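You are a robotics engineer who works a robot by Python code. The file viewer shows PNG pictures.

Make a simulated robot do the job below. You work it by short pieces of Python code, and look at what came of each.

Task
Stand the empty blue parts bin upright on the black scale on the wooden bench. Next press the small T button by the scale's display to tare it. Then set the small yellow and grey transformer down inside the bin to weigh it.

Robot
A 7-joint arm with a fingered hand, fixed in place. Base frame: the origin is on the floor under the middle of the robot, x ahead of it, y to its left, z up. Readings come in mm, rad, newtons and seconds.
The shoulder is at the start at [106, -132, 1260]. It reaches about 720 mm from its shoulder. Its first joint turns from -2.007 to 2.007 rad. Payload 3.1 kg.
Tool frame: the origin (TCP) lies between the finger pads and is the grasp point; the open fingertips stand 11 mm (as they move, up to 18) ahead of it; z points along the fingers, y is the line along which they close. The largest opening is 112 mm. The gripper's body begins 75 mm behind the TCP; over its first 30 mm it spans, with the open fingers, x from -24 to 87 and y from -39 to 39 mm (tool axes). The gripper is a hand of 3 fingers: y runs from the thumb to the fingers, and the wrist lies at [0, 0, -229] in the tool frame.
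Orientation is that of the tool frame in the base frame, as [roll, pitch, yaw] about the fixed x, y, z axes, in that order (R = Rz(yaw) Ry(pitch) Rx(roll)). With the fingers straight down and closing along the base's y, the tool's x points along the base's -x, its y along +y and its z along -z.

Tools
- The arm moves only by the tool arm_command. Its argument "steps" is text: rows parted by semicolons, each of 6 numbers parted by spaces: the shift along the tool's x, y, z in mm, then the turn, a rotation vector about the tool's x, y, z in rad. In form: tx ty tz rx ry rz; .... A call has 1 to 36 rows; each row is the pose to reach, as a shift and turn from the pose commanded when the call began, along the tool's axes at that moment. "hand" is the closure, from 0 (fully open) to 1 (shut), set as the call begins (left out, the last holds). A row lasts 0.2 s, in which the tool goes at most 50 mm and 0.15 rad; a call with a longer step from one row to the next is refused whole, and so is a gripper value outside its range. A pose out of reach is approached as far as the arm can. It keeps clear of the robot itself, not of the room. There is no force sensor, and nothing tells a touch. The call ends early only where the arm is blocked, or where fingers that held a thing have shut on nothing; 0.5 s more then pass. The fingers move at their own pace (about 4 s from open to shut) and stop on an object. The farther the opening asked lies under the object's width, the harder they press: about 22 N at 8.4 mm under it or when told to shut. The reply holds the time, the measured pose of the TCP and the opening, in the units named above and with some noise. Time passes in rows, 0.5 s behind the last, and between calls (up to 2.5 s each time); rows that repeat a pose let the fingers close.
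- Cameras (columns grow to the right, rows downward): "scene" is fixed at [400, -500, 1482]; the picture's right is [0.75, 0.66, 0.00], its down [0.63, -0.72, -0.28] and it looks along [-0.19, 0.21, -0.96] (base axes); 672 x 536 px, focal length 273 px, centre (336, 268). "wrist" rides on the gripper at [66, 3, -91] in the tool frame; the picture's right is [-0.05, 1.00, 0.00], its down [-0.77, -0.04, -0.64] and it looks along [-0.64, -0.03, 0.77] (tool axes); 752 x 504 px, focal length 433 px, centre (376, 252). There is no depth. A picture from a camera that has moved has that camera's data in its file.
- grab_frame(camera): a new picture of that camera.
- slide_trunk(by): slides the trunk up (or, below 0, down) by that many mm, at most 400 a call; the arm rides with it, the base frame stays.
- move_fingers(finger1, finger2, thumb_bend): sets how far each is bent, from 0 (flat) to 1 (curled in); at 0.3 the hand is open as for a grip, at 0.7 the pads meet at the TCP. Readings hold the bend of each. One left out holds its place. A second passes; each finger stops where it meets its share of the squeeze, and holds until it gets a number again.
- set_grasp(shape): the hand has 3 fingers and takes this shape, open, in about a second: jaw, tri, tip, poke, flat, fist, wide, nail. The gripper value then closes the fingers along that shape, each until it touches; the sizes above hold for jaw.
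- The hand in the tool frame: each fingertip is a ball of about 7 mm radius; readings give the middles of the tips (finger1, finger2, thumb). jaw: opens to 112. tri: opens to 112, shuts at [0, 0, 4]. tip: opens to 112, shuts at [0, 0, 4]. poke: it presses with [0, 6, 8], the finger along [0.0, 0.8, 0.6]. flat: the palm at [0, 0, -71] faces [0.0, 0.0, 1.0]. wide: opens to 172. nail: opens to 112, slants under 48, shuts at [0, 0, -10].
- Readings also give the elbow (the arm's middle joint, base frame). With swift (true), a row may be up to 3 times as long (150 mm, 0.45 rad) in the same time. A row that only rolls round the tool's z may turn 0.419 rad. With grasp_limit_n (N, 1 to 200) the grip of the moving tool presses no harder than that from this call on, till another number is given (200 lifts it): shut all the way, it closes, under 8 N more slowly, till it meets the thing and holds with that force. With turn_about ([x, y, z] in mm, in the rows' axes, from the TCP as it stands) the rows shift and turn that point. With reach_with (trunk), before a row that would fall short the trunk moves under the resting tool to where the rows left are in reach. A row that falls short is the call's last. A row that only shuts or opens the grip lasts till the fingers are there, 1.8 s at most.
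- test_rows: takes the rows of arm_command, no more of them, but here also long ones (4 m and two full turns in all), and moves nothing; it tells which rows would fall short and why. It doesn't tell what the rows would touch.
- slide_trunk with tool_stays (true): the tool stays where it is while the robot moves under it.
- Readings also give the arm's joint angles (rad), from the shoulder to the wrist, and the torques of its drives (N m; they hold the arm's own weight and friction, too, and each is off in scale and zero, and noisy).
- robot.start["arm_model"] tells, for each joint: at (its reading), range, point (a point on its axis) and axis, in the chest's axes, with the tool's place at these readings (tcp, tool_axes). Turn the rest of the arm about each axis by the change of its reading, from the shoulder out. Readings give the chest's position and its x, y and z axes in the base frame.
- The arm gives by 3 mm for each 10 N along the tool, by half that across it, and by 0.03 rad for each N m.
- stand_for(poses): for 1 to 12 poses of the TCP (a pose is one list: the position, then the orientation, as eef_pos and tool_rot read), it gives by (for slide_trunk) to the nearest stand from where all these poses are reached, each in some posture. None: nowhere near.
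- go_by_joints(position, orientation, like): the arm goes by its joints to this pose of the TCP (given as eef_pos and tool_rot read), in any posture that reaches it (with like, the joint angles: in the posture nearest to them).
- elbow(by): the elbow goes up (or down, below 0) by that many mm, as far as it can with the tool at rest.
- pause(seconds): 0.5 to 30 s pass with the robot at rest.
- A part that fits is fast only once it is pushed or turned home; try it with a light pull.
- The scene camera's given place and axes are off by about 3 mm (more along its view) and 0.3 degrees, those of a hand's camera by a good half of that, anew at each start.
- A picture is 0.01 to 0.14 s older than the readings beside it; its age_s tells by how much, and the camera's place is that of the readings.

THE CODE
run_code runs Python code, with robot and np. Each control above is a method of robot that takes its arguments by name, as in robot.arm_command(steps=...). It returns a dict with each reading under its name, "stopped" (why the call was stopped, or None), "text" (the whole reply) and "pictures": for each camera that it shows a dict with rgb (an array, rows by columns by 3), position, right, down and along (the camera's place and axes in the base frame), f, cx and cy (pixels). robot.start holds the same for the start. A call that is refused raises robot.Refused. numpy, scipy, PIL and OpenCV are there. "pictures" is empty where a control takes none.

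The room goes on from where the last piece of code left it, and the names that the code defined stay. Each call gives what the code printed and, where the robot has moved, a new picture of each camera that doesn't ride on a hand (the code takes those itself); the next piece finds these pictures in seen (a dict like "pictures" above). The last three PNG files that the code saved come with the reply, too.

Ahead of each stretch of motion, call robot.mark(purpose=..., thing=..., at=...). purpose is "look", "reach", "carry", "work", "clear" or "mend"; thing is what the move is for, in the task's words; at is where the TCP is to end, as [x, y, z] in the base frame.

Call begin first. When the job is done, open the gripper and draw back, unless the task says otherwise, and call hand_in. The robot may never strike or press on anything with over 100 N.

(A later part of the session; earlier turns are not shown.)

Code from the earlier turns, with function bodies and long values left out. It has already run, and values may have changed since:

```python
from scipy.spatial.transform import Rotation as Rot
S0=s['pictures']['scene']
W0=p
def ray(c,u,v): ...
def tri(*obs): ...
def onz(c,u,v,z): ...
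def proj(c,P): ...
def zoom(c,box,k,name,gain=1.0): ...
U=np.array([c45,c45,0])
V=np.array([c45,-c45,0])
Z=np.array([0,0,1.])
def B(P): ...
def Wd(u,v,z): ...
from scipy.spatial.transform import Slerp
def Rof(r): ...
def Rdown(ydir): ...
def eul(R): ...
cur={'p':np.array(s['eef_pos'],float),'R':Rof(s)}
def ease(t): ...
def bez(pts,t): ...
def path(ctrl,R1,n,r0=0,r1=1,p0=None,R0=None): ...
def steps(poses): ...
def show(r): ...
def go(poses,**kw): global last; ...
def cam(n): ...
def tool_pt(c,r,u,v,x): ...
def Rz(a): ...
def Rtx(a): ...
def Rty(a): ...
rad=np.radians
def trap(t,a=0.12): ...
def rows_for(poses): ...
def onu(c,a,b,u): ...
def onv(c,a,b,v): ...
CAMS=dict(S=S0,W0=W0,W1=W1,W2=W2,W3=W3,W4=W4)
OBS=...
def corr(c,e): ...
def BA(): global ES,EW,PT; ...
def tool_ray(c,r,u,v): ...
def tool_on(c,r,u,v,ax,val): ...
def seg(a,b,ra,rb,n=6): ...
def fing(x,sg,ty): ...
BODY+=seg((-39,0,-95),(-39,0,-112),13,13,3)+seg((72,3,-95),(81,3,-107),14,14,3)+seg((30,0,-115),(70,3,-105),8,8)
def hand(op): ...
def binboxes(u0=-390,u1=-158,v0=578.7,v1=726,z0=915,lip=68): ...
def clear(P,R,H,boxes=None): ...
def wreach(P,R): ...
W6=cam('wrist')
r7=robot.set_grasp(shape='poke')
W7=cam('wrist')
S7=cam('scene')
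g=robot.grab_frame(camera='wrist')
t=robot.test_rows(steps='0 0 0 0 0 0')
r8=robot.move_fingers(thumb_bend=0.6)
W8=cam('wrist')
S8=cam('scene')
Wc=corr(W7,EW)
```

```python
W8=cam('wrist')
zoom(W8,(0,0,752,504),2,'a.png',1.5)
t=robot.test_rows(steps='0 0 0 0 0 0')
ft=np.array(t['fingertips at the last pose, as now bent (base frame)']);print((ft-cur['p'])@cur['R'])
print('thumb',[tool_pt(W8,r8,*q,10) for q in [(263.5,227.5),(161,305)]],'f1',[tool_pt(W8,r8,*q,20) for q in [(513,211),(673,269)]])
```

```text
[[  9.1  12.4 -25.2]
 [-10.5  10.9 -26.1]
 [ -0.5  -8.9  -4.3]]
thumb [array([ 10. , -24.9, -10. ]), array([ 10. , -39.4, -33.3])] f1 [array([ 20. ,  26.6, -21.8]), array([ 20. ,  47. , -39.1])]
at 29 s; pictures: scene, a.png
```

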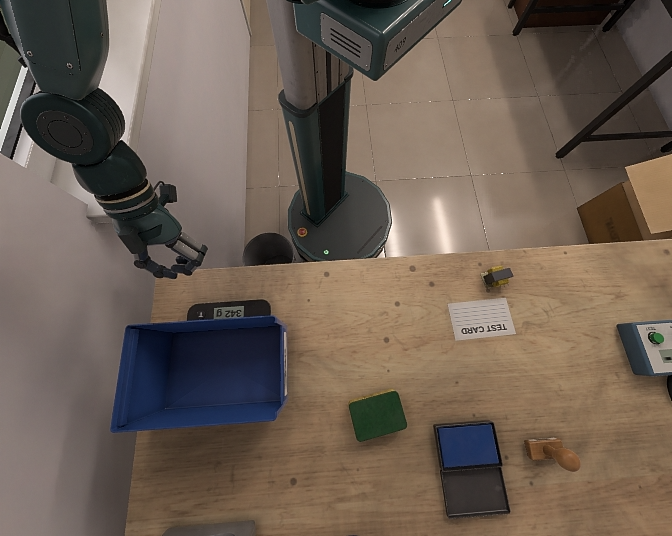

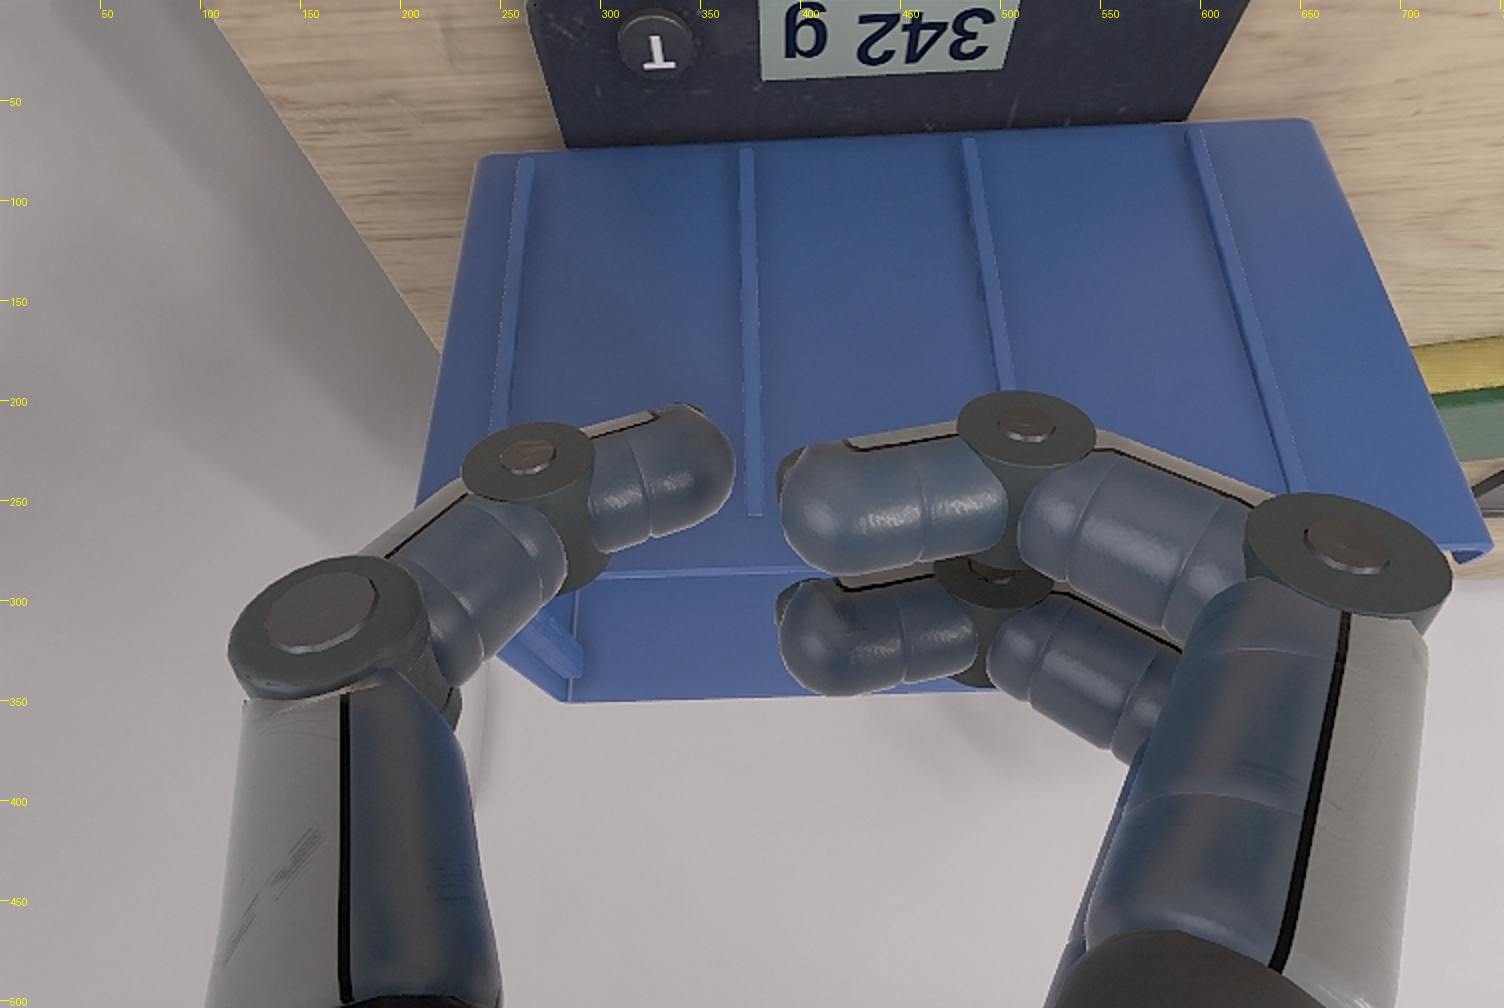

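```python
BOX=binboxes(-392,-157,580.5,728,916)
TIP=np.array([0.2,-11,-2.6])
HP=np.array(BODY+seg((0,-28,-80),(0,-39.5,-33.5),11,10)+seg((0,-39.5,-33.5),(0,-25,-11),10,9,4)+seg((0,-25,-11),TIP,9,7,4)+sum([seg((x,28,-80),(x,47,-39),11,11)+seg((x,47,-39),(x,27,-22),10,9,4)+seg((x,27,-22),(x,9,-25),9,7,4) for x in(-10,10)],[]))
RT2=Rdown(U)@Rty(-rad(22))@Rtx(rad(6))@Rz(rad(8))
print([B(RT2[:,i]*100) for i in range(3)])
BT=Wd(-335.5,551.8,919)
OFF=np.array(r8['eef_pos'])-cur['p'];print('offset',B(OFF))
Pc=BT+7*Z-RT2@TIP
print(B(Pc),clear(Pc,RT2,HP),wreach(Pc,RT2))
zz=(Pc+HP[:,:3]@RT2.T)[:,2]-HP[:,3];print(np.sort(zz)[:10])
pre=Pc+14*Z-OFF
pp=path([pre+Wd(0,-12,50),pre],RT2,10)
print(steps(pp),[min(clear(P,R,HP).values()) for P,R in pp])
t=robot.test_rows(steps=rows_for(pp+[(Pc-6*Z,RT2)]))['text'];print(t)
if t.startswith('every'):
    robot.mark(purpose='reach',thing='small T button',at=[float(a) for a in pre])
    r9=go(pp)
    W9=cam('wrist');S9=cam('scene')
    zoom(W9,(0,0,752,504),2,'a.png',1.8)
    zoom(S9,(130,220,280,340),7,'b.png',1.6)
```

```text
[array([ 13.8, -91.3, -38.4]), array([98.5, 16.8, -4.4]), array([-10.5,  37.3, -92.2])]
offset [1.7 0.4 1.3]
[-325.   554.8  923.2] {'near': 11.2, 'far': 151.8, 'back': 41.7, 'lip': 104.3, 'flN': 106.3, 'flF': 185.0} (548.1, 1134)
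[919.  921.1 923.3 925.4 925.4 929.5 929.5 931.3 932.2 933.2]
(np.float64(19.380204212802816), 0.030844161226049122) [69.2, 64.2, 55.3, 45.2, 35.8, 27.3, 20.3, 15.3, 12.5, 11.6]
every row is in reach
fingertips at the last pose, as now bent (base frame): [[162.0, -599.0, 937.0], [172.0, -615.0, 945.0], [154.0, -626.0, 922.0]]
stopped None | t 31.7 | tcp(uvz) [-324.8  555.8  937.1] cmd [-326.6  554.4  935.9] | rot err 0.004
   grip_width 18.6
   bend [0.79, 0.79, 0.61]
   fingertips [[10.1, 10.0, -23.6], [-10.0, 9.0, -25.8], [0.3, -14.2, -3.6]]
   joint angles [1.541, -0.11, 1.326, 1.129, 0.429, 0.339, -2.443]
   joint torques [0.22, -0.48, -7.14, -3.64, 0.05, -0.22, -0.02]
   elbow [94.2, -375.4, 1304.9]
   chest position [-1.1, -3.2, 1280.3]
at 32 s; pictures: scene, a.png, b.png
```

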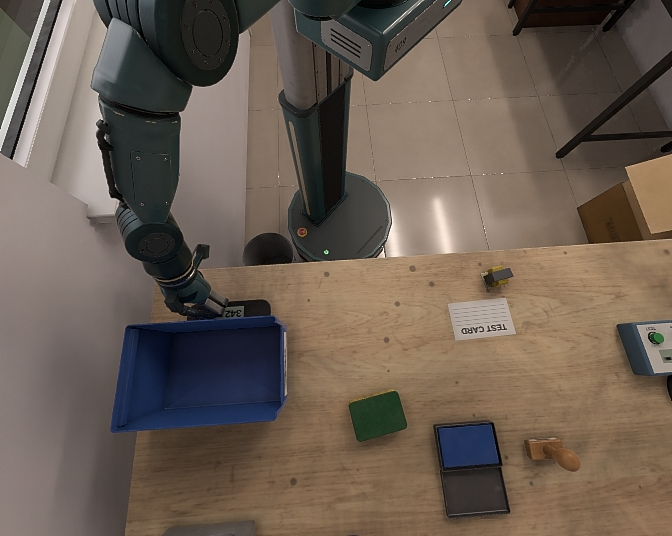

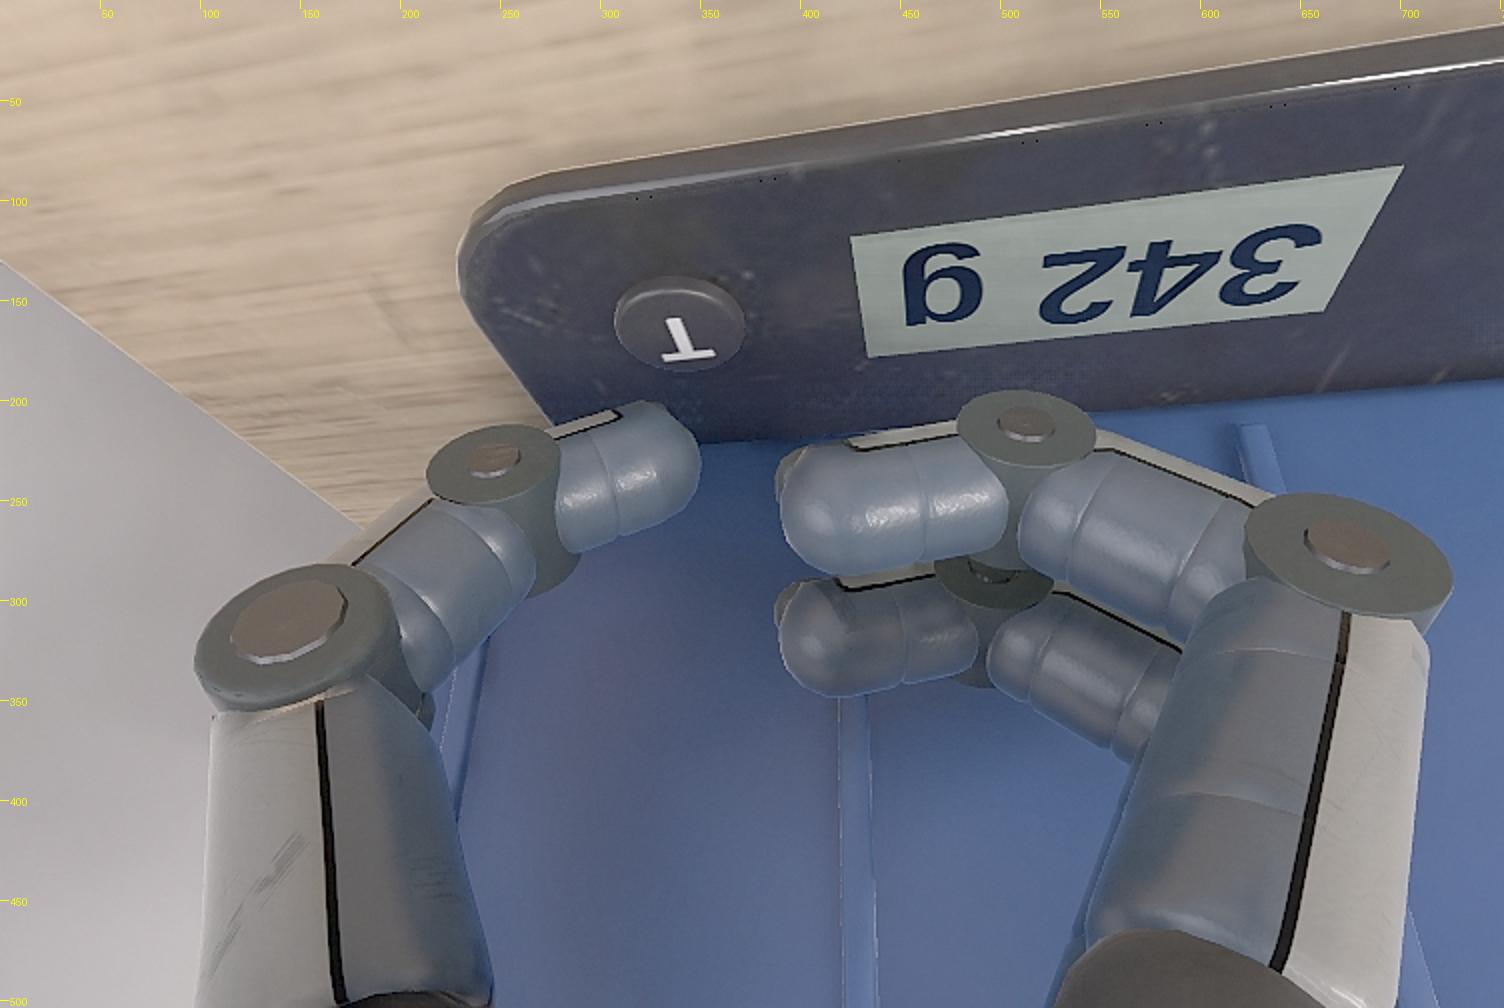

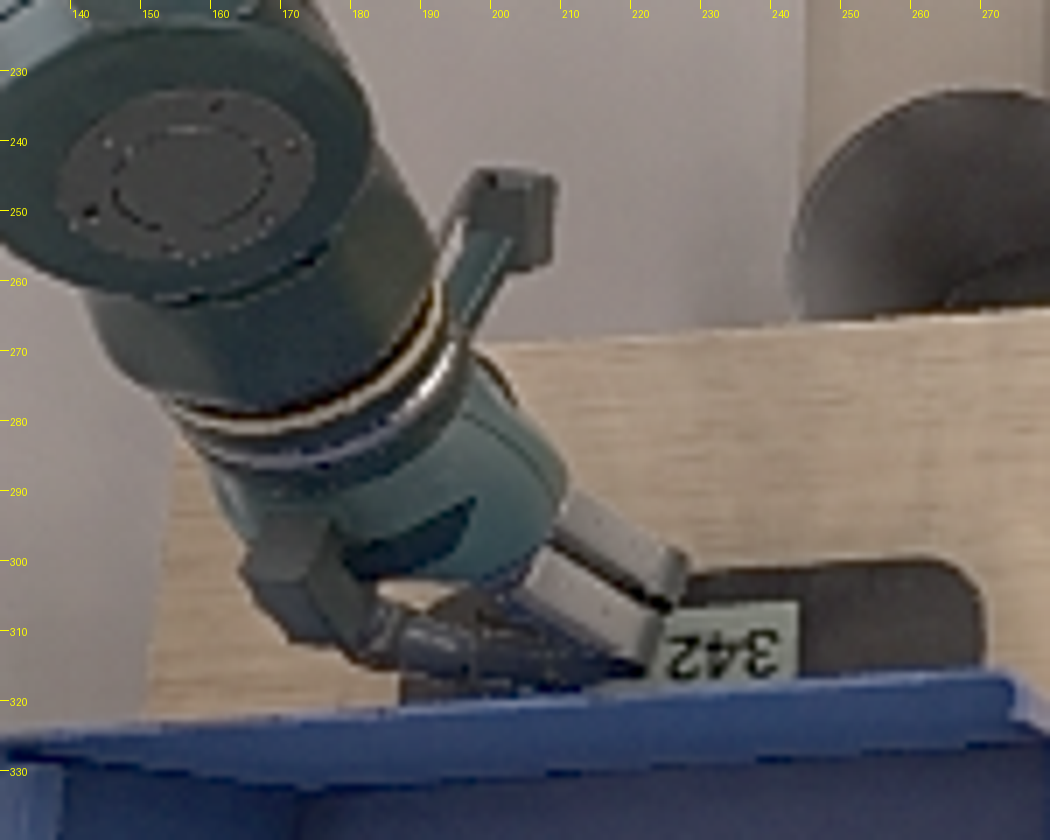

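```python
CAMS['W9']=W9
for n,q in dict(NL=(425,118.3),NR=(702,82.5),FL=(434,178.5),FR=(661.7,155.3),T=(340.5,170)).items(): OBS[n][1].append(('W9',*q))
BA()
Wc=corr(W9,EW)
bc=onz(Wc,340.5,165.5,PT['T'][2]);print('button centre',B(bc))
TIP=np.array([0.2,-14.5,-3.3])
tipw=np.array(r9['eef_pos'])+Rof(r9)@TIP;print('tip',B(tipw),proj(Wc,tipw))
```

```text
c1 [175.5 562.9 900.1] [0.2 1.6 0.6]
c2 [302.7 558.9 900. ] [0.3 0.6]
c3 [305.6 634.5 900. ] [0.1 0.5]
c4 [177.8 638.9 900. ] [0.1 0.3]
k1 [ 68.9 556.1 900. ] [0.2 0.6 0.3 0.1 0.2]
k2 [112.6 480.  900. ] [0.1 0.3]
k3 [149.4 518.5 900. ] [0.2 0.6 0.3 0.1 0.4]
k4 [-77.1 480.3 900. ] [0.1 0.1]
k5 [263.5 480.4 900. ] [0.3 0.5]
bc [-446.2  449.6  900. ] [0.1 0.1]
NL [-310.6  540.   916.8] [0.2 0.3 0.1 0.3 0.2]
NR [-250.2  540.1  916.7] [0.3 0.1 0.1 0.1]
FL [-310.7  564.3  916.8] [0.3 0.3 0.1 0.2 0.4]
FR [-250.3  564.4  916.7] [0.3 0.4 0.3 0.4 0.2]
T [-335.4  552.2  919.6] [0.1 0.8 0.5 0.5]
t1 [264.8 509.6 933.8] [0.1 0.2]
t2 [304.7 502.1 933.8] [0.2 0.5]
t3 [308.1 520.6 933.8] [0.1 0.3]
t4 [267.6 528.2 933.8] [0.1 0.2]
b 900.0 +- 1.7
s 916.8 +- 1.4
t 933.8 +- 1.9
[0.6 1.3 4.6] [-0.06, 0.28, -0.02] [-0.2  0.5 -0.6] [0.04, -0.0, -0.11]
button centre [-334.7  550.6  919.6]
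tip [-338.7  552.   940.8] [321.  236.2]
at 32 s; pictures: none, as the robot has not moved
```

```python
p0=cur['p'].copy();pr=p0+Wd(3.7,-1,-18.5)
robot.mark(purpose='work',thing='small T button',at=[float(a) for a in pr])
r10=go(path([p0+Wd(3.7,-1,-6),pr],RT2,6))
W10=cam('wrist')
print('tip',B(np.array(r10['eef_pos'])+Rof(r10)@np.array(r10['fingertips'][2])))
zoom(W10,(0,0,752,504),2,'a.png',1.8)
```

```text
stopped None | t 33.3 | tcp(uvz) [-322.   553.4  918.3] cmd [-322.9  553.4  917.4] | rot err 0.005
   grip_width 14.4
   bend [0.79, 0.79, 0.6]
   fingertips [[10.1, 10.0, -23.6], [-10.0, 9.0, -25.8], [-0.1, -13.3, -9.1]]
   joint angles [1.541, -0.117, 1.393, 1.087, 0.45, 0.314, -2.459]
   joint torques [-0.15, -0.69, -5.86, -2.9, 0.04, 0.13, -0.01]
   elbow [97.7, -376.5, 1288.4]
   chest position [-1.3, -3.0, 1280.3]
tip [-334.2  547.9  927.4]
at 33 s; pictures: scene, a.png
```

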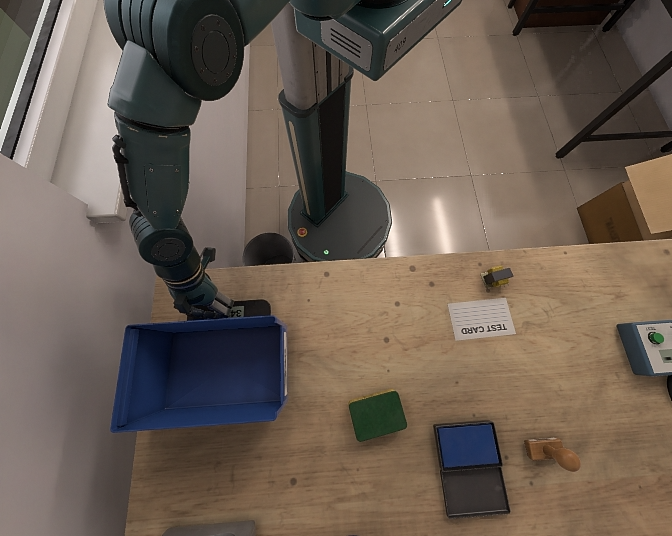

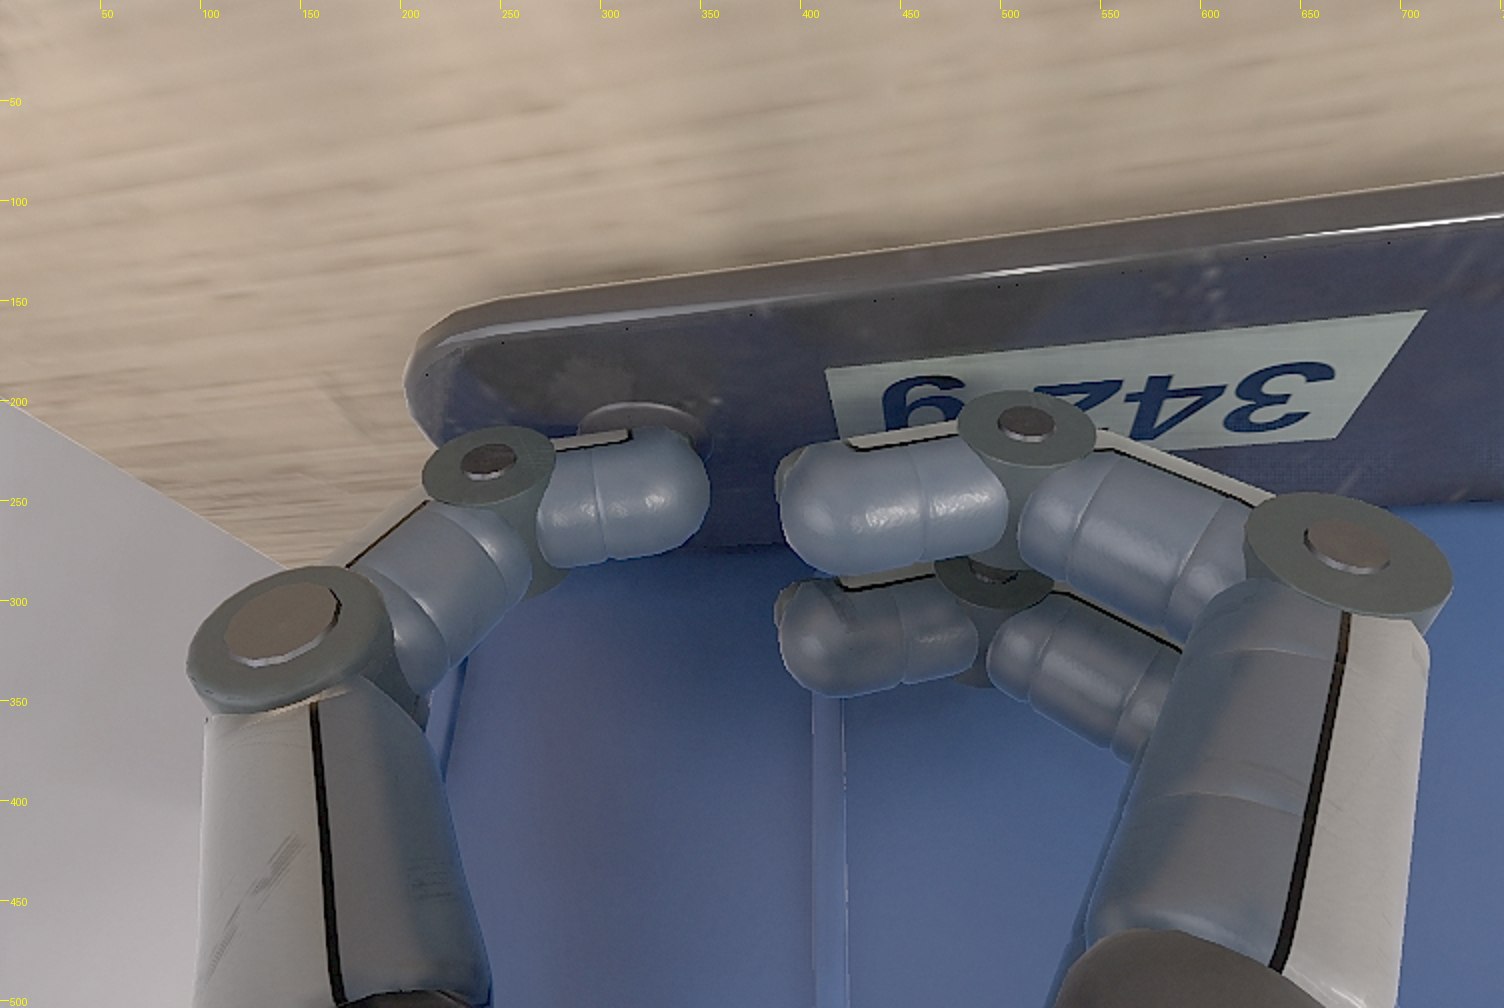

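```python
W10b=cam('wrist')
zoom(W10b,(260,175,440,275),8,'a.png',2.0)
zoom(W9,(280,110,460,210),8,'b.png',2.0)
Wc=corr(W10b,EW)
print('disp',proj(Wc,PT['NL']),proj(Wc,PT['NR']))
for dz in (0,-1,-2,-2.8):
    print(dz,proj(corr(W9,EW),bc+Wd(0,-8.5,dz)),proj(Wc,bc+Wd(0,-8.5,dz)))
```

```text
disp [405.4 188.3] [707.7 159. ]
0 [331.3 144.5] [305.8 213. ]
-1 [331.6 141.5] [306.2 209.5]
-2 [331.9 138.6] [306.7 205.9]
-2.8 [332.1 136.2] [307.  203.2]
at 33 s; pictures: a.png, b.png
```

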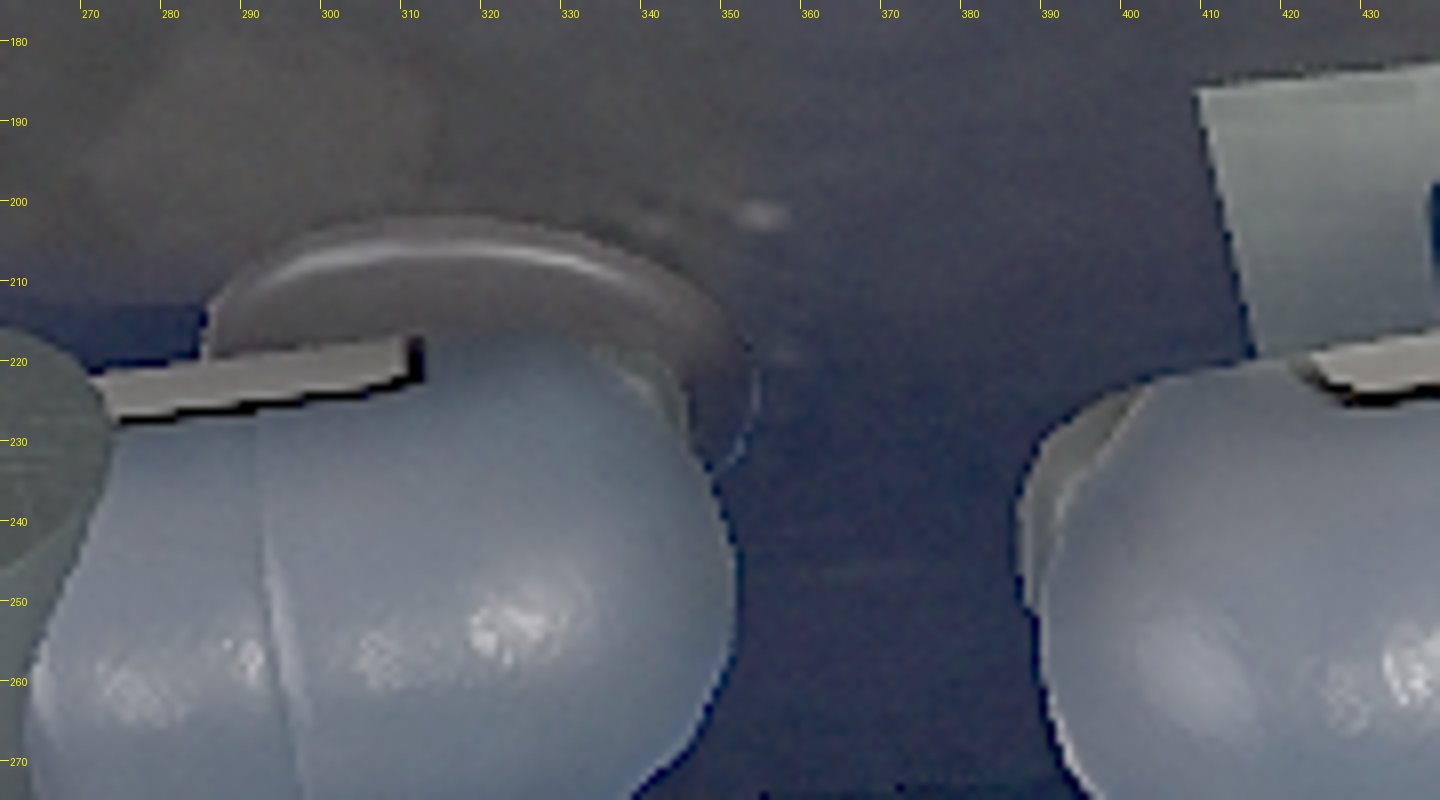

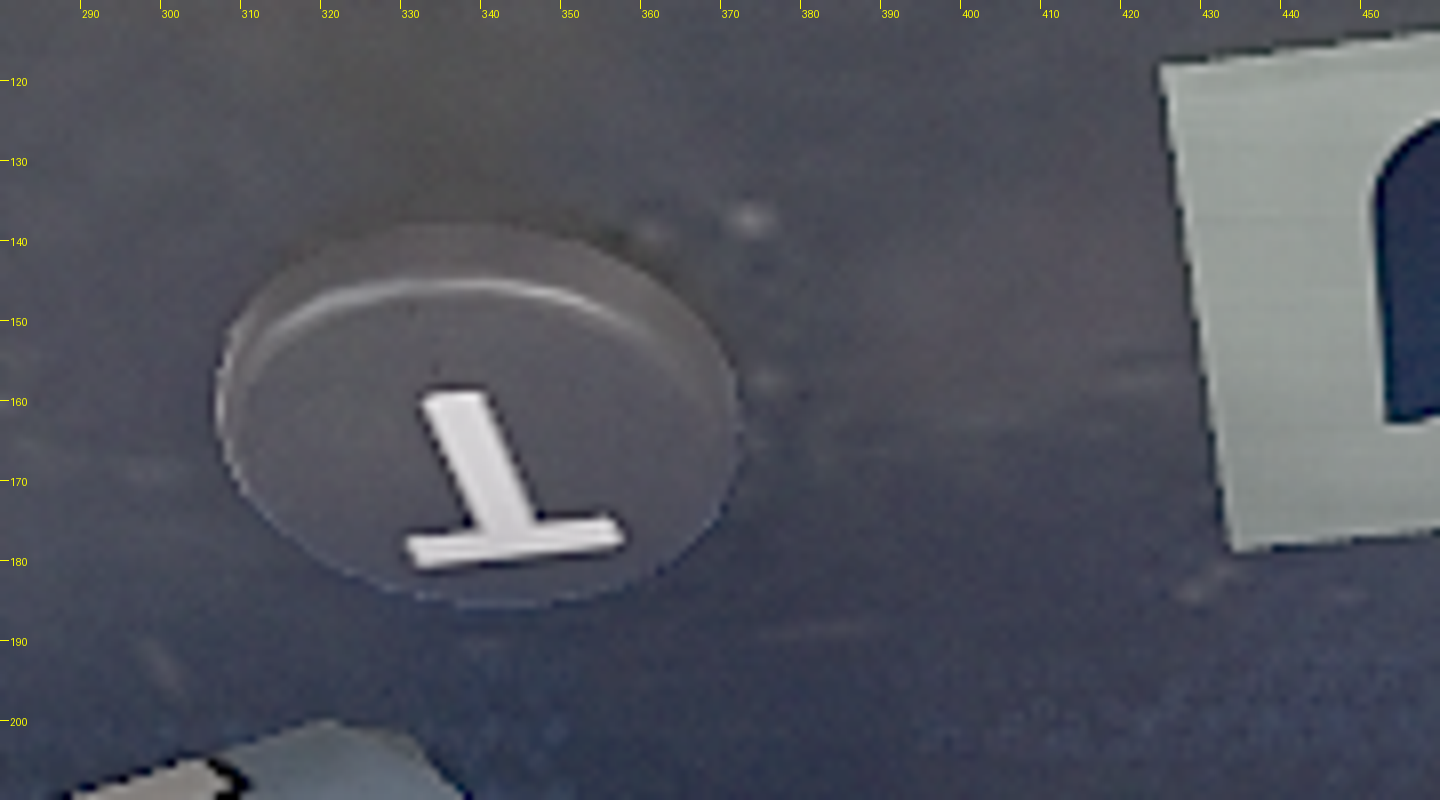

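```python
p0=cur['p'].copy();pe=p0+Wd(6,-22,50)
robot.mark(purpose='clear',thing='small T button',at=[float(a) for a in pe])
r11=go(path([p0+Wd(0,0,22),pe],RT2,6))
W11=cam('wrist');S11=cam('scene')
zoom(W11,(0,0,752,504),2,'a.png',1.8)
```

```text
stopped None | t 34.9 | tcp(uvz) [-314.5  533.3  967.9] cmd [-316.9  531.4  967.4] | rot err 0.005
   grip_width 18.7
   bend [0.79, 0.79, 0.61]
   fingertips [[10.1, 10.0, -23.6], [-10.0, 9.0, -25.8], [0.0, -13.8, -2.2]]
   joint angles [1.621, -0.204, 1.14, 1.398, 0.538, 0.262, -2.545]
   joint torques [0.15, -0.39, -6.71, -3.51, -0.04, -0.1, 0.04]
   elbow [86.6, -364.1, 1347.2]
   chest position [-1.3, -3.0, 1280.3]
at 35 s; pictures: scene, a.png
```

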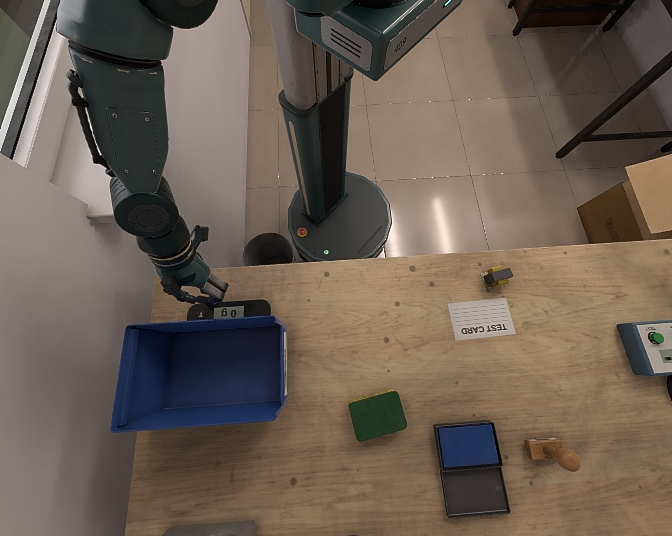

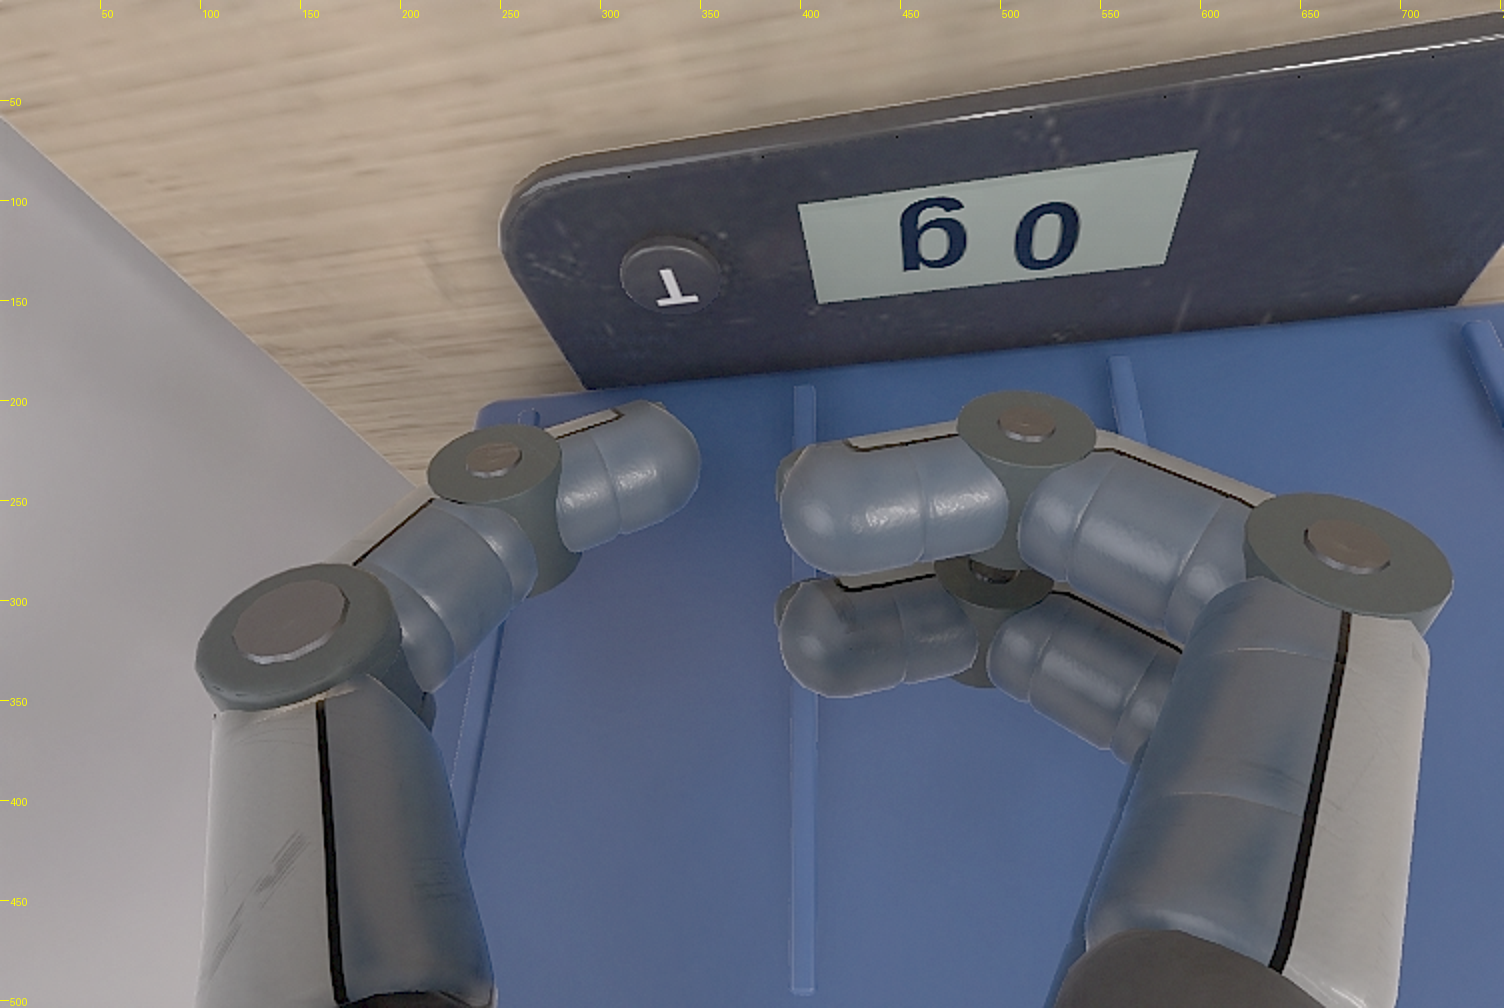

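```python
Sc=corr(S0,ES);W0c=corr(W0,EW)
zoom(S11,(255,305,305,430),9,'a.png',1.7)
print('rim',[B(onz(Sc,*q,1039.5)) for q in [(126,325.5),(110.5,432),(275,420.5),(275,315.5)]])
print('floor',[B(onz(Sc,*q,920)) for q in [(173,333),(165,408.3),(280,400.3),(280,326)]])
# lip height from the first pictures
for z in (962,966,970): print('lip',z,B(onz(W0c,79,309,z)),B(onz(Sc,350,397,z)))
x,e=tri((Sc,313,389.7),(W0c,38,216));print('floor z',B(x),e)
print('pins',[ (B(tri((Sc,*a),(W0c,*b))[0]),tri((Sc,*a),(W0c,*b))[1]) for a,b in [((504.5,286.8),(488,342)),((508.4,285.5),(493.5,344.7))]])
print('coil',[ (B(tri((Sc,*a),(W0c,*b))[0]),tri((Sc,*a),(W0c,*b))[1]) for a,b in [((492,268),(508,316)),((502,265.8),(524,324.5))]])
from scipy.optimize import differential_evolution
BOX=binboxes(-392,-157,580.5,728,916.7,67)
H=hand(54)
def Rpl(yaw,al,be): return Rz(yaw)@Rdown(V)@Rtx(-be)@Rty(-al)
def cost(x,vb=False):
    R=Rpl(*rad(x[2:]));P=Wd(x[0],x[1],920+21)-4*R[:,2]
    c=clear(P,R,H);w=wreach(P,R)[0]
    if vb: print(np.round(x,1),c,w)
    return -min(c.values())+3*max(0,w-594)+0.03*abs(x[3])+0.1*abs(x[4])
for y0 in (0,90,180,-90):
  for bm in (3,12):
    so=differential_evolution(cost,[(-300,-195),(620,700),(y0-45,y0+45),(-45,45),(-bm,bm)],seed=1,maxiter=50,popsize=12,polish=False)
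    cost(so.x,True)
```

```text
rim [array([-394. ,  579.2, 1039.5]), array([-394.4,  727.4, 1039.5]), array([-162.3,  729.5, 1039.5]), array([-161.1,  580. , 1039.5])]
floor [array([-387.7,  584.9,  920. ]), array([-389.3,  720.2,  920. ]), array([-177.9,  721.9,  920. ]), array([-176.2,  586.1,  920. ])]
lip 962 [-49.2 728.9 962. ] [-49.3 718.9 962. ]
lip 966 [-49.1 723.  966. ] [-49.5 718.2 966. ]
lip 970 [-49.1 717.1 970. ] [-49.6 717.6 970. ]
floor z [-117.6  709.5  908.4] [0.7, 0.7]
pins [(array([288.9, 539.5, 926.1]), [0.3, 0.3]), (array([296.5, 537.7, 927. ]), [0.2, 0.2])]
coil [(array([269.8, 498.9, 928.7]), [0.7, 0.7]), (array([291.9, 495.6, 928.8]), [0.6, 0.6])]
[-234.5  662.2   22.6   29.3    2.8] {'near': 12.8, 'far': 13.1, 'back': 132.4, 'lip': 12.7, 'flN': 14.3, 'flF': 26.9} 593.5
[-231.9  663.4   24.9   26.4    4.2] {'near': 13.0, 'far': 13.1, 'back': 133.8, 'lip': 13.0, 'flN': 16.6, 'flF': 25.8} 594.0
[-226.1  636.8   76.7   14.3   -2.4] {'near': 0.3, 'far': 60.0, 'back': 108.7, 'lip': 0.8, 'flN': 22.2, 'flF': 60.4} 594.0
[-228.8  633.4   90.2   10.8  -10.3] {'near': 1.6, 'far': 58.5, 'back': 108.6, 'lip': 1.6, 'flN': 15.6, 'flF': 66.9} 594.0
[-253.3  671.7  221.7  -30.     2.3] {'near': 16.0, 'far': 16.2, 'back': 97.8, 'lip': 22.3, 'flN': 16.8, 'flF': 39.4} 594.0
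[-261.1  669.4  220.2  -33.5    7.3] {'near': 16.8, 'far': 17.2, 'back': 91.2, 'lip': 19.1, 'flN': 16.8, 'flF': 44.3} 593.9
[-249.1  674.1 -135.   -29.4    2.6] {'near': 15.4, 'far': 15.4, 'back': 100.9, 'lip': 22.2, 'flN': 16.1, 'flF': 34.6} 593.8
[-253.4  673.3 -134.9  -31.2    6.3] {'near': 16.1, 'far': 16.0, 'back': 97.0, 'lip': 20.5, 'flN': 16.0, 'flF': 36.7} 594.0
at 35 s; pictures: a.png
```

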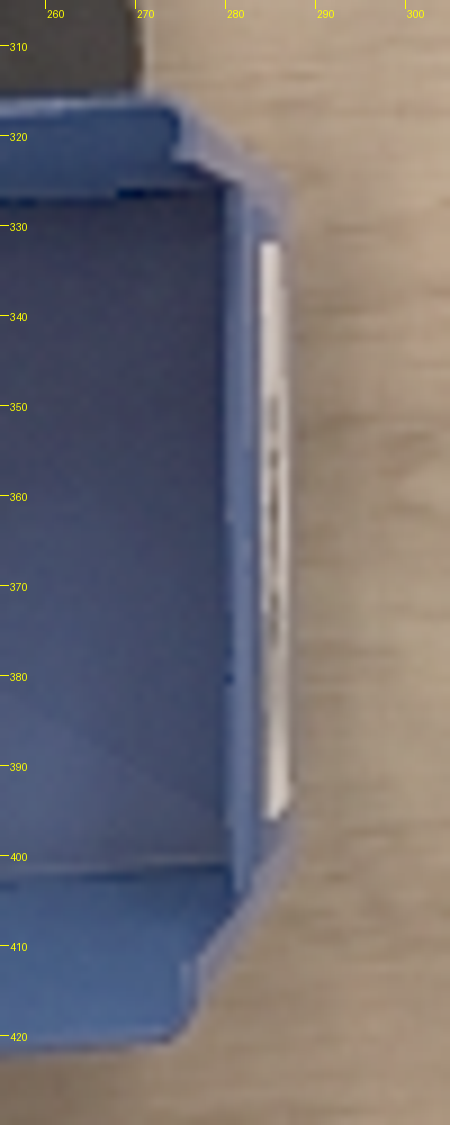

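```python
BOX=binboxes(-393,-158,580.5,728,916.7,70)
TC=np.mean([PT[k] for k in('t1','t2','t3','t4')],axis=0)
ax=(PT['t2']-PT['t1']+PT['t3']-PT['t4'])/2;print(B(TC),np.linalg.norm(ax),np.degrees(np.arctan2(ax[1],ax[0])));ax[2]=0;ax/=np.linalg.norm(ax)
so=differential_evolution(lambda x:cost(np.r_[x,0]),[(-300,-195),(620,700),(190,250),(-36,-25)],seed=2,maxiter=60,popsize=14,polish=False);cost(np.r_[so.x,0],True)
cost(np.array([-253,672,222,-31,0]),True)
AL=rad(31)
RK=Rdown(-ax)@Rty(AL);print([B(RK[:,i]*100) for i in range(3)])
PK=np.r_[TC[:2],920]-4*RK[:,2]
preK=PK+Wd(-4,-20,60)
pp=path([cur['p']+Wd(40,-40,35),preK+Wd(-90,-10,45),preK],RK,24)
sl=Slerp([0,1],Rot.from_matrix([cur['R'],RK]))
pp=[(P,sl(float(np.clip(trap((i+1)/24,0.15),0,1))).as_matrix()) for i,(P,R) in enumerate(pp)]
print(steps(pp),[min(clear(P,R,hand(112)).values()) for P,R in [(cur['p'],cur['R'])]+pp[:12]])
print([B(R[:,0]*100) for P,R in pp[::4]])
print(robot.test_rows(steps=rows_for(pp+[(PK,RK)]))['text'])
RD=Rpl(rad(222),-AL,0);PD=Wd(-253,672,940)-4*RD[:,2]
sl2=Slerp([0,1],Rot.from_matrix([RK,RD]))
seq=pp[3::4]+[(PK,RK),(PK+100*Z,RK),(Wd(-50,660,1030),sl2(.8).as_matrix()),(Wd(-160,670,1030),RD)]+[(PD+h*Z,RD) for h in (100,90,80,70,60,50,40,30,20,10,0)]
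print(robot.test_rows(steps=rows_for(seq))['text'])
```

```text
[286.3 515.1 933.8] 40.844693902521755 55.64942692099619
[-248.6  672.9  222.3  -28.4    0. ] {'near': 15.6, 'far': 15.5, 'back': 102.9, 'lip': 20.3, 'flN': 15.7, 'flF': 35.4} 594.0
[-253  672  222  -31    0] {'near': 11.7, 'far': 16.5, 'back': 98.9, 'lip': 19.5, 'flN': 14.7, 'flF': 39.2} 587.0
[array([15.8, 84.2, 51.5]), array([-98.3,  18.5,   0. ]), array([  9.5,  50.6, -85.7])]
(np.float64(39.79735695688068), 0.1394709462812529) [20.9, 21.3, 21.9, 21.4, 19.4, 17.6, 16.2, 15.3, 17.7, 37.6, 64.6, 93.9, 124.6]
[array([ 15.8, -91. , -38.3]), array([ 55.1, -77.1, -31.9]), array([ 90.8, -39.7, -13.4]), array([99. ,  8.7, 11.3]), array([77.2, 53.4, 34.6]), array([32.7, 80.6, 49.3])]
every row is in reach
fingertips at the last pose, as now bent (base frame): [[558.0, -166.0, 949.0], [544.0, -155.0, 939.0], [573.0, -147.0, 926.0]]
every row is in reach
fingertips at the last pose, as now bent (base frame): [[288.0, -647.0, 970.0], [290.0, -629.0, 961.0], [312.0, -650.0, 947.0]]
at 35 s; pictures: scene
```

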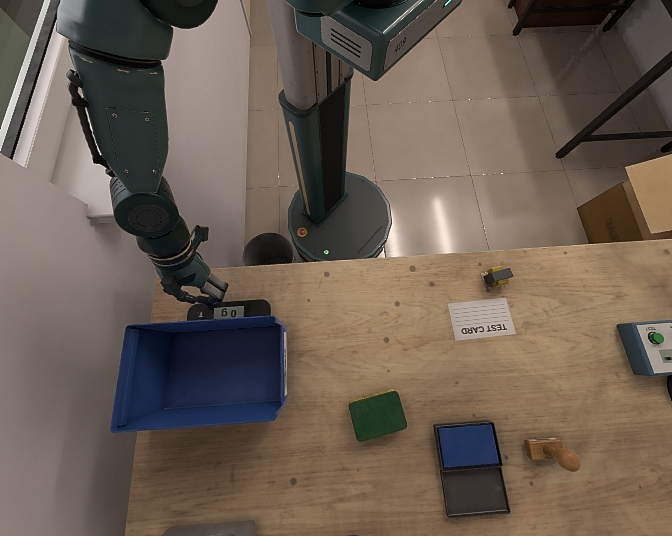

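```python
AL=rad(30)
cost(np.array([-250,673,222,-30,0]),True)
RK=Rdown(-ax)@Rty(AL)
PK=np.r_[TC[:2],920]-4*RK[:,2]
preK=PK+Wd(-4,-20,55)
pp=path([cur['p']+Wd(60,-70,35),preK+Wd(-90,-10,45),preK],RK,24)
sl=Slerp([0,1],Rot.from_matrix([cur['R'],RK]))
pp=[(P,sl(float(np.clip(trap((i+1)/24,0.15),0,1))).as_matrix()) for i,(P,R) in enumerate(pp)]
print(steps(pp),[min(clear(P,R,hand(112)).values()) for P,R in pp[:12]])
t=robot.test_rows(steps=rows_for(pp+[(PK,RK)]))['text'];print(t)
if t.startswith('every'):
    robot.mark(purpose='reach',thing='small yellow and grey transformer',at=[float(a) for a in PK])
    r12=robot.set_grasp(shape='jaw');show(r12)
    r12=go(pp,hand=0.43)
    W12=cam('wrist');S12=cam('scene')
    zoom(W12,(0,0,752,504),2,'a.png',1.4)
```

```text
[-250  673  222  -30    0] {'near': 14.0, 'far': 15.4, 'back': 101.8, 'lip': 18.7, 'flN': 14.5, 'flF': 36.3} 590.0
(np.float64(40.03253203672186), 0.13938601834432846) [21.7, 23.4, 25.0, 25.5, 25.9, 26.3, 26.6, 28.2, 43.2, 67.5, 95.8, 125.9]
every row is in reach
fingertips at the last pose, as now bent (base frame): [[558.0, -166.0, 949.0], [544.0, -155.0, 940.0], [573.0, -147.0, 926.0]]
stopped None | t 35.8 | tcp(uvz) [-314.7  533.3  967.7] cmd [-316.9  531.4  967.4] | rot err 0.003
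   grip_width 108.7
   bend [0.34, 0.33, 0.31]
   fingertips [[9.6, 57.7, 4.5], [-10.1, 58.2, 5.0], [-0.2, -61.2, 4.1]]
   joint angles [1.62, -0.202, 1.14, 1.398, 0.538, 0.264, -2.543]
   joint torques [0.07, -0.44, -6.68, -3.61, 0.0, -0.14, 0.01]
   elbow [86.6, -364.1, 1347.2]
   chest position [-1.2, -3.1, 1280.3]
stopped None | t 41.6 | tcp(uvz) [283.5 493.6 977.8] cmd [281.9 493.2 978.5] | rot err 0.006
   grip_width 63.5
   bend [0.47, 0.47, 0.47]
   fingertips [[9.6, 37.8, 3.4], [-10.5, 39.4, 4.0], [0.4, -40.0, 3.1]]
   joint angles [1.63, -1.768, 1.246, 1.18, 2.285, -0.463, -0.105]
   joint torques [0.31, -0.6, -6.77, -3.91, -0.25, 0.12, 0.04]
   elbow [281.1, -107.8, 1325.4]
   chest position [0.8, -1.2, 1283.6]
at 42 s; pictures: scene, a.png
```

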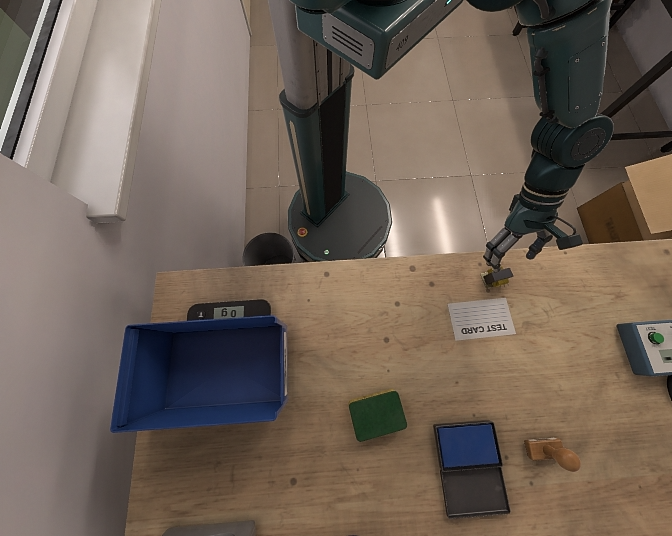

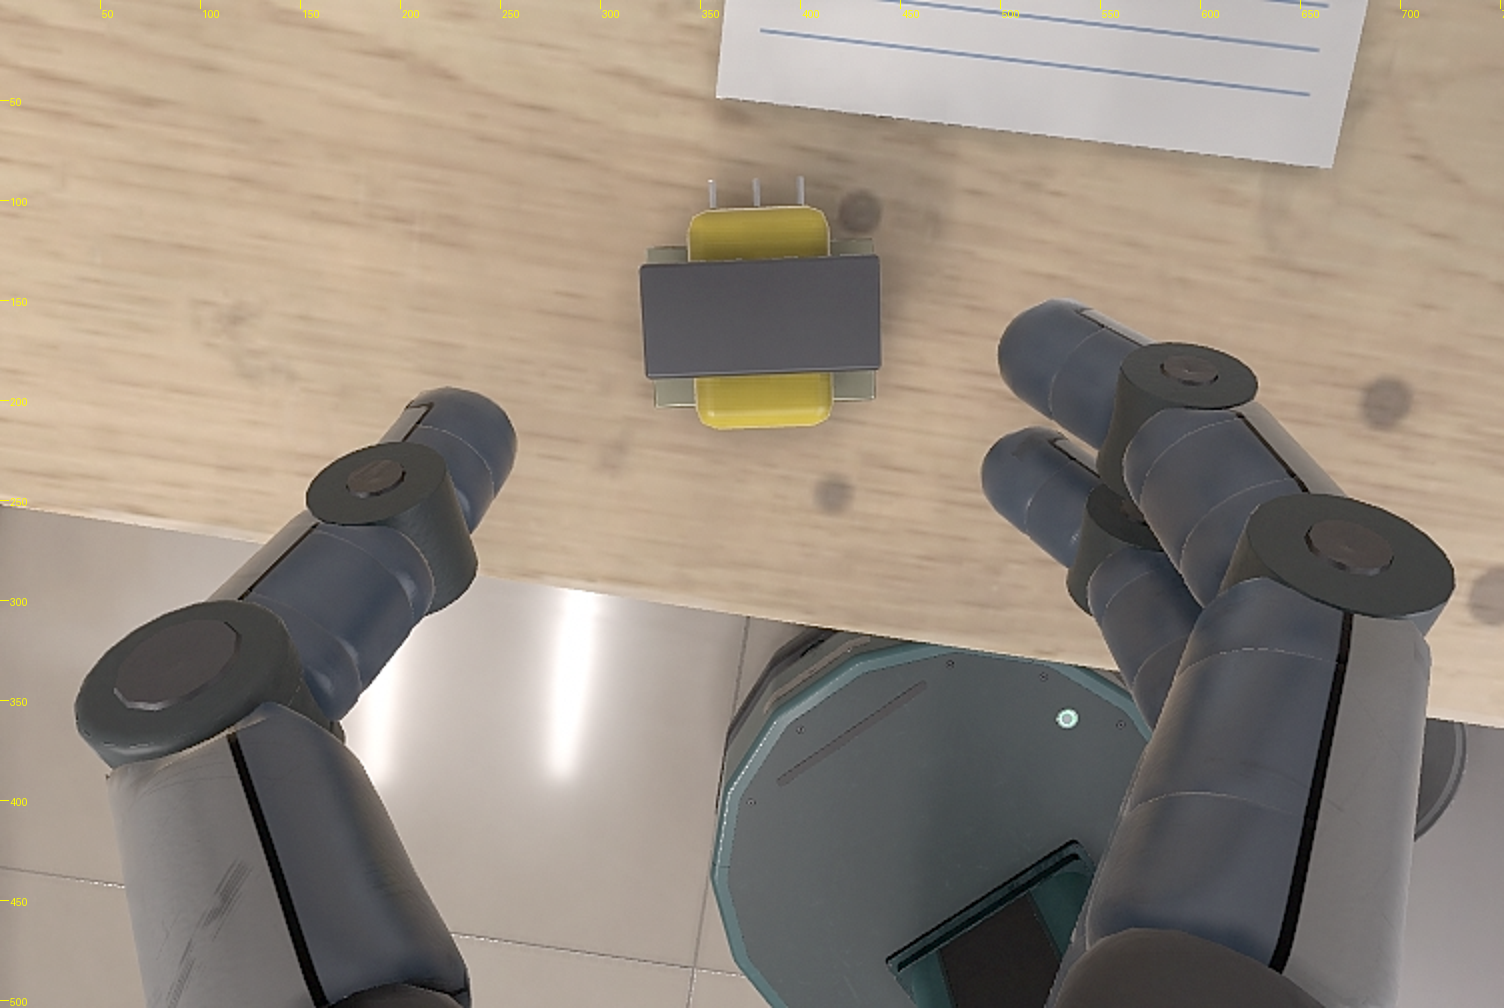

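```python
CAMS['W12']=W12
for n,q in dict(t1=(440.5,184.3),t2=(323,188.7),t3=(319.7,132.7),t4=(439.7,127.3),c2=(358,48.5),c1=(666.5,83.5),k5=(416.5,246.5),k3=(693,201.5)).items(): OBS[n][1].append(('W12',*q))
BA()
Wc=corr(W12,EW);zt=PT['t1'][2]
cs=[onz(Wc,*q,zt) for q in [(440.5,184.3),(323,188.7),(319.7,132.7),(439.7,127.3)]]
TC=np.mean(cs,axis=0);ax=(cs[1]-cs[0]+cs[2]-cs[3])/2;print(B(TC),np.linalg.norm(ax),np.linalg.norm(cs[2]-cs[1]),np.degrees(np.arctan2(ax[1],ax[0])));ax/=np.linalg.norm(ax)
print([proj(Wc,np.array(r12['eef_pos'])+Rof(r12)@np.array(f)) for f in r12['fingertips']])
RK=Rdown(-ax)@Rty(AL);PK=np.r_[TC[:2],920]-4*RK[:,2]
RD=Rpl(rad(222),-AL,0);PD=Wd(-250,673,940)-4*RD[:,2]
carry=path([PK+130*Z,Wd(50,680,1060),PD+Wd(100,0,100),PD+85*Z],RD,24,0.1,0.85,p0=PK,R0=RK)
print([min(clear(P,R,hand(41)).values()) for P,R in carry])
print(robot.test_rows(steps=rows_for([(PK,RK)]+carry+[(PD+h*Z,RD) for h in (70,60,50,40,30,20,10,0)]))['text'])
```

```text
c1 [175.1 563.1 900.2] [0.5 1.5 1.1 1.2]
c2 [302.6 558.4 899.9] [0.4 0.8 0.2]
c3 [306.1 634.1 899.9] [0.1 0.7]
c4 [178.2 638.6 899.8] [0.1 0.3]
k1 [ 69.1 555.9 899.8] [0.2 0.6 0.5 0.1 0.2]
k2 [112.7 479.7 899.8] [0.1 0.2]
k3 [150.  518.  899.6] [0.3 0.5 0.2 0.3 0.8 1.1]
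k4 [-77.  480.1 899.8] [0.1 0.1]
k5 [264.8 480.3 899.7] [0.5 0.9 0.5]
bc [-446.4  449.6  899.8] [0. 0.]
NL [-310.6  540.   916.6] [0.2 0.3 0.2 0.3 0.2]
NR [-250.2  540.1  916.5] [0.3 0.2 0.1 0.1]
FL [-310.7  564.3  916.6] [0.3 0.2 0.2 0.2 0.3]
FR [-250.2  564.4  916.5] [0.3 0.4 0.4 0.4 0.2]
T [-335.4  552.2  919.4] [0.1 0.8 0.5 0.5]
t1 [263.9 508.8 934.4] [0.5 0.3 0.4]
t2 [304.8 501.1 934.3] [0.5 0.6 0.3]
t3 [308.4 520.  934.3] [0.3 0.2 0.2]
t4 [267.4 527.9 934.4] [0.1 0.3 0.1]
b 899.8 +- 1.2
s 916.5 +- 1.1
t 934.4 +- 1.3
[0.4 1.2 4.4] [-0.06, 0.29, -0.07] [-0.3  0.1 -0.7] [-0.02, 0.02, -0.14]
[286.2 514.3 934.4] 41.81464540255044 19.3778577391943 55.80931909017855
[array([526.5, 189.2]), array([519. , 249.6]), array([228.6, 229.8])]
[394.5, 393.9, 391.2, 384.2, 371.2, 352.1, 327.9, 300.0, 269.5, 237.2, 203.6, 169.4, 135.7, 103.7, 74.7, 48.0, 29.8, 23.7, 15.7, 19.8, 22.6, 22.5, 22.5, 22.5]
every row is in reach
fingertips at the last pose, as now bent (base frame): [[262.0, -658.0, 946.0], [262.0, -642.0, 935.0], [341.0, -653.0, 942.0]]
at 42 s; pictures: scene
```

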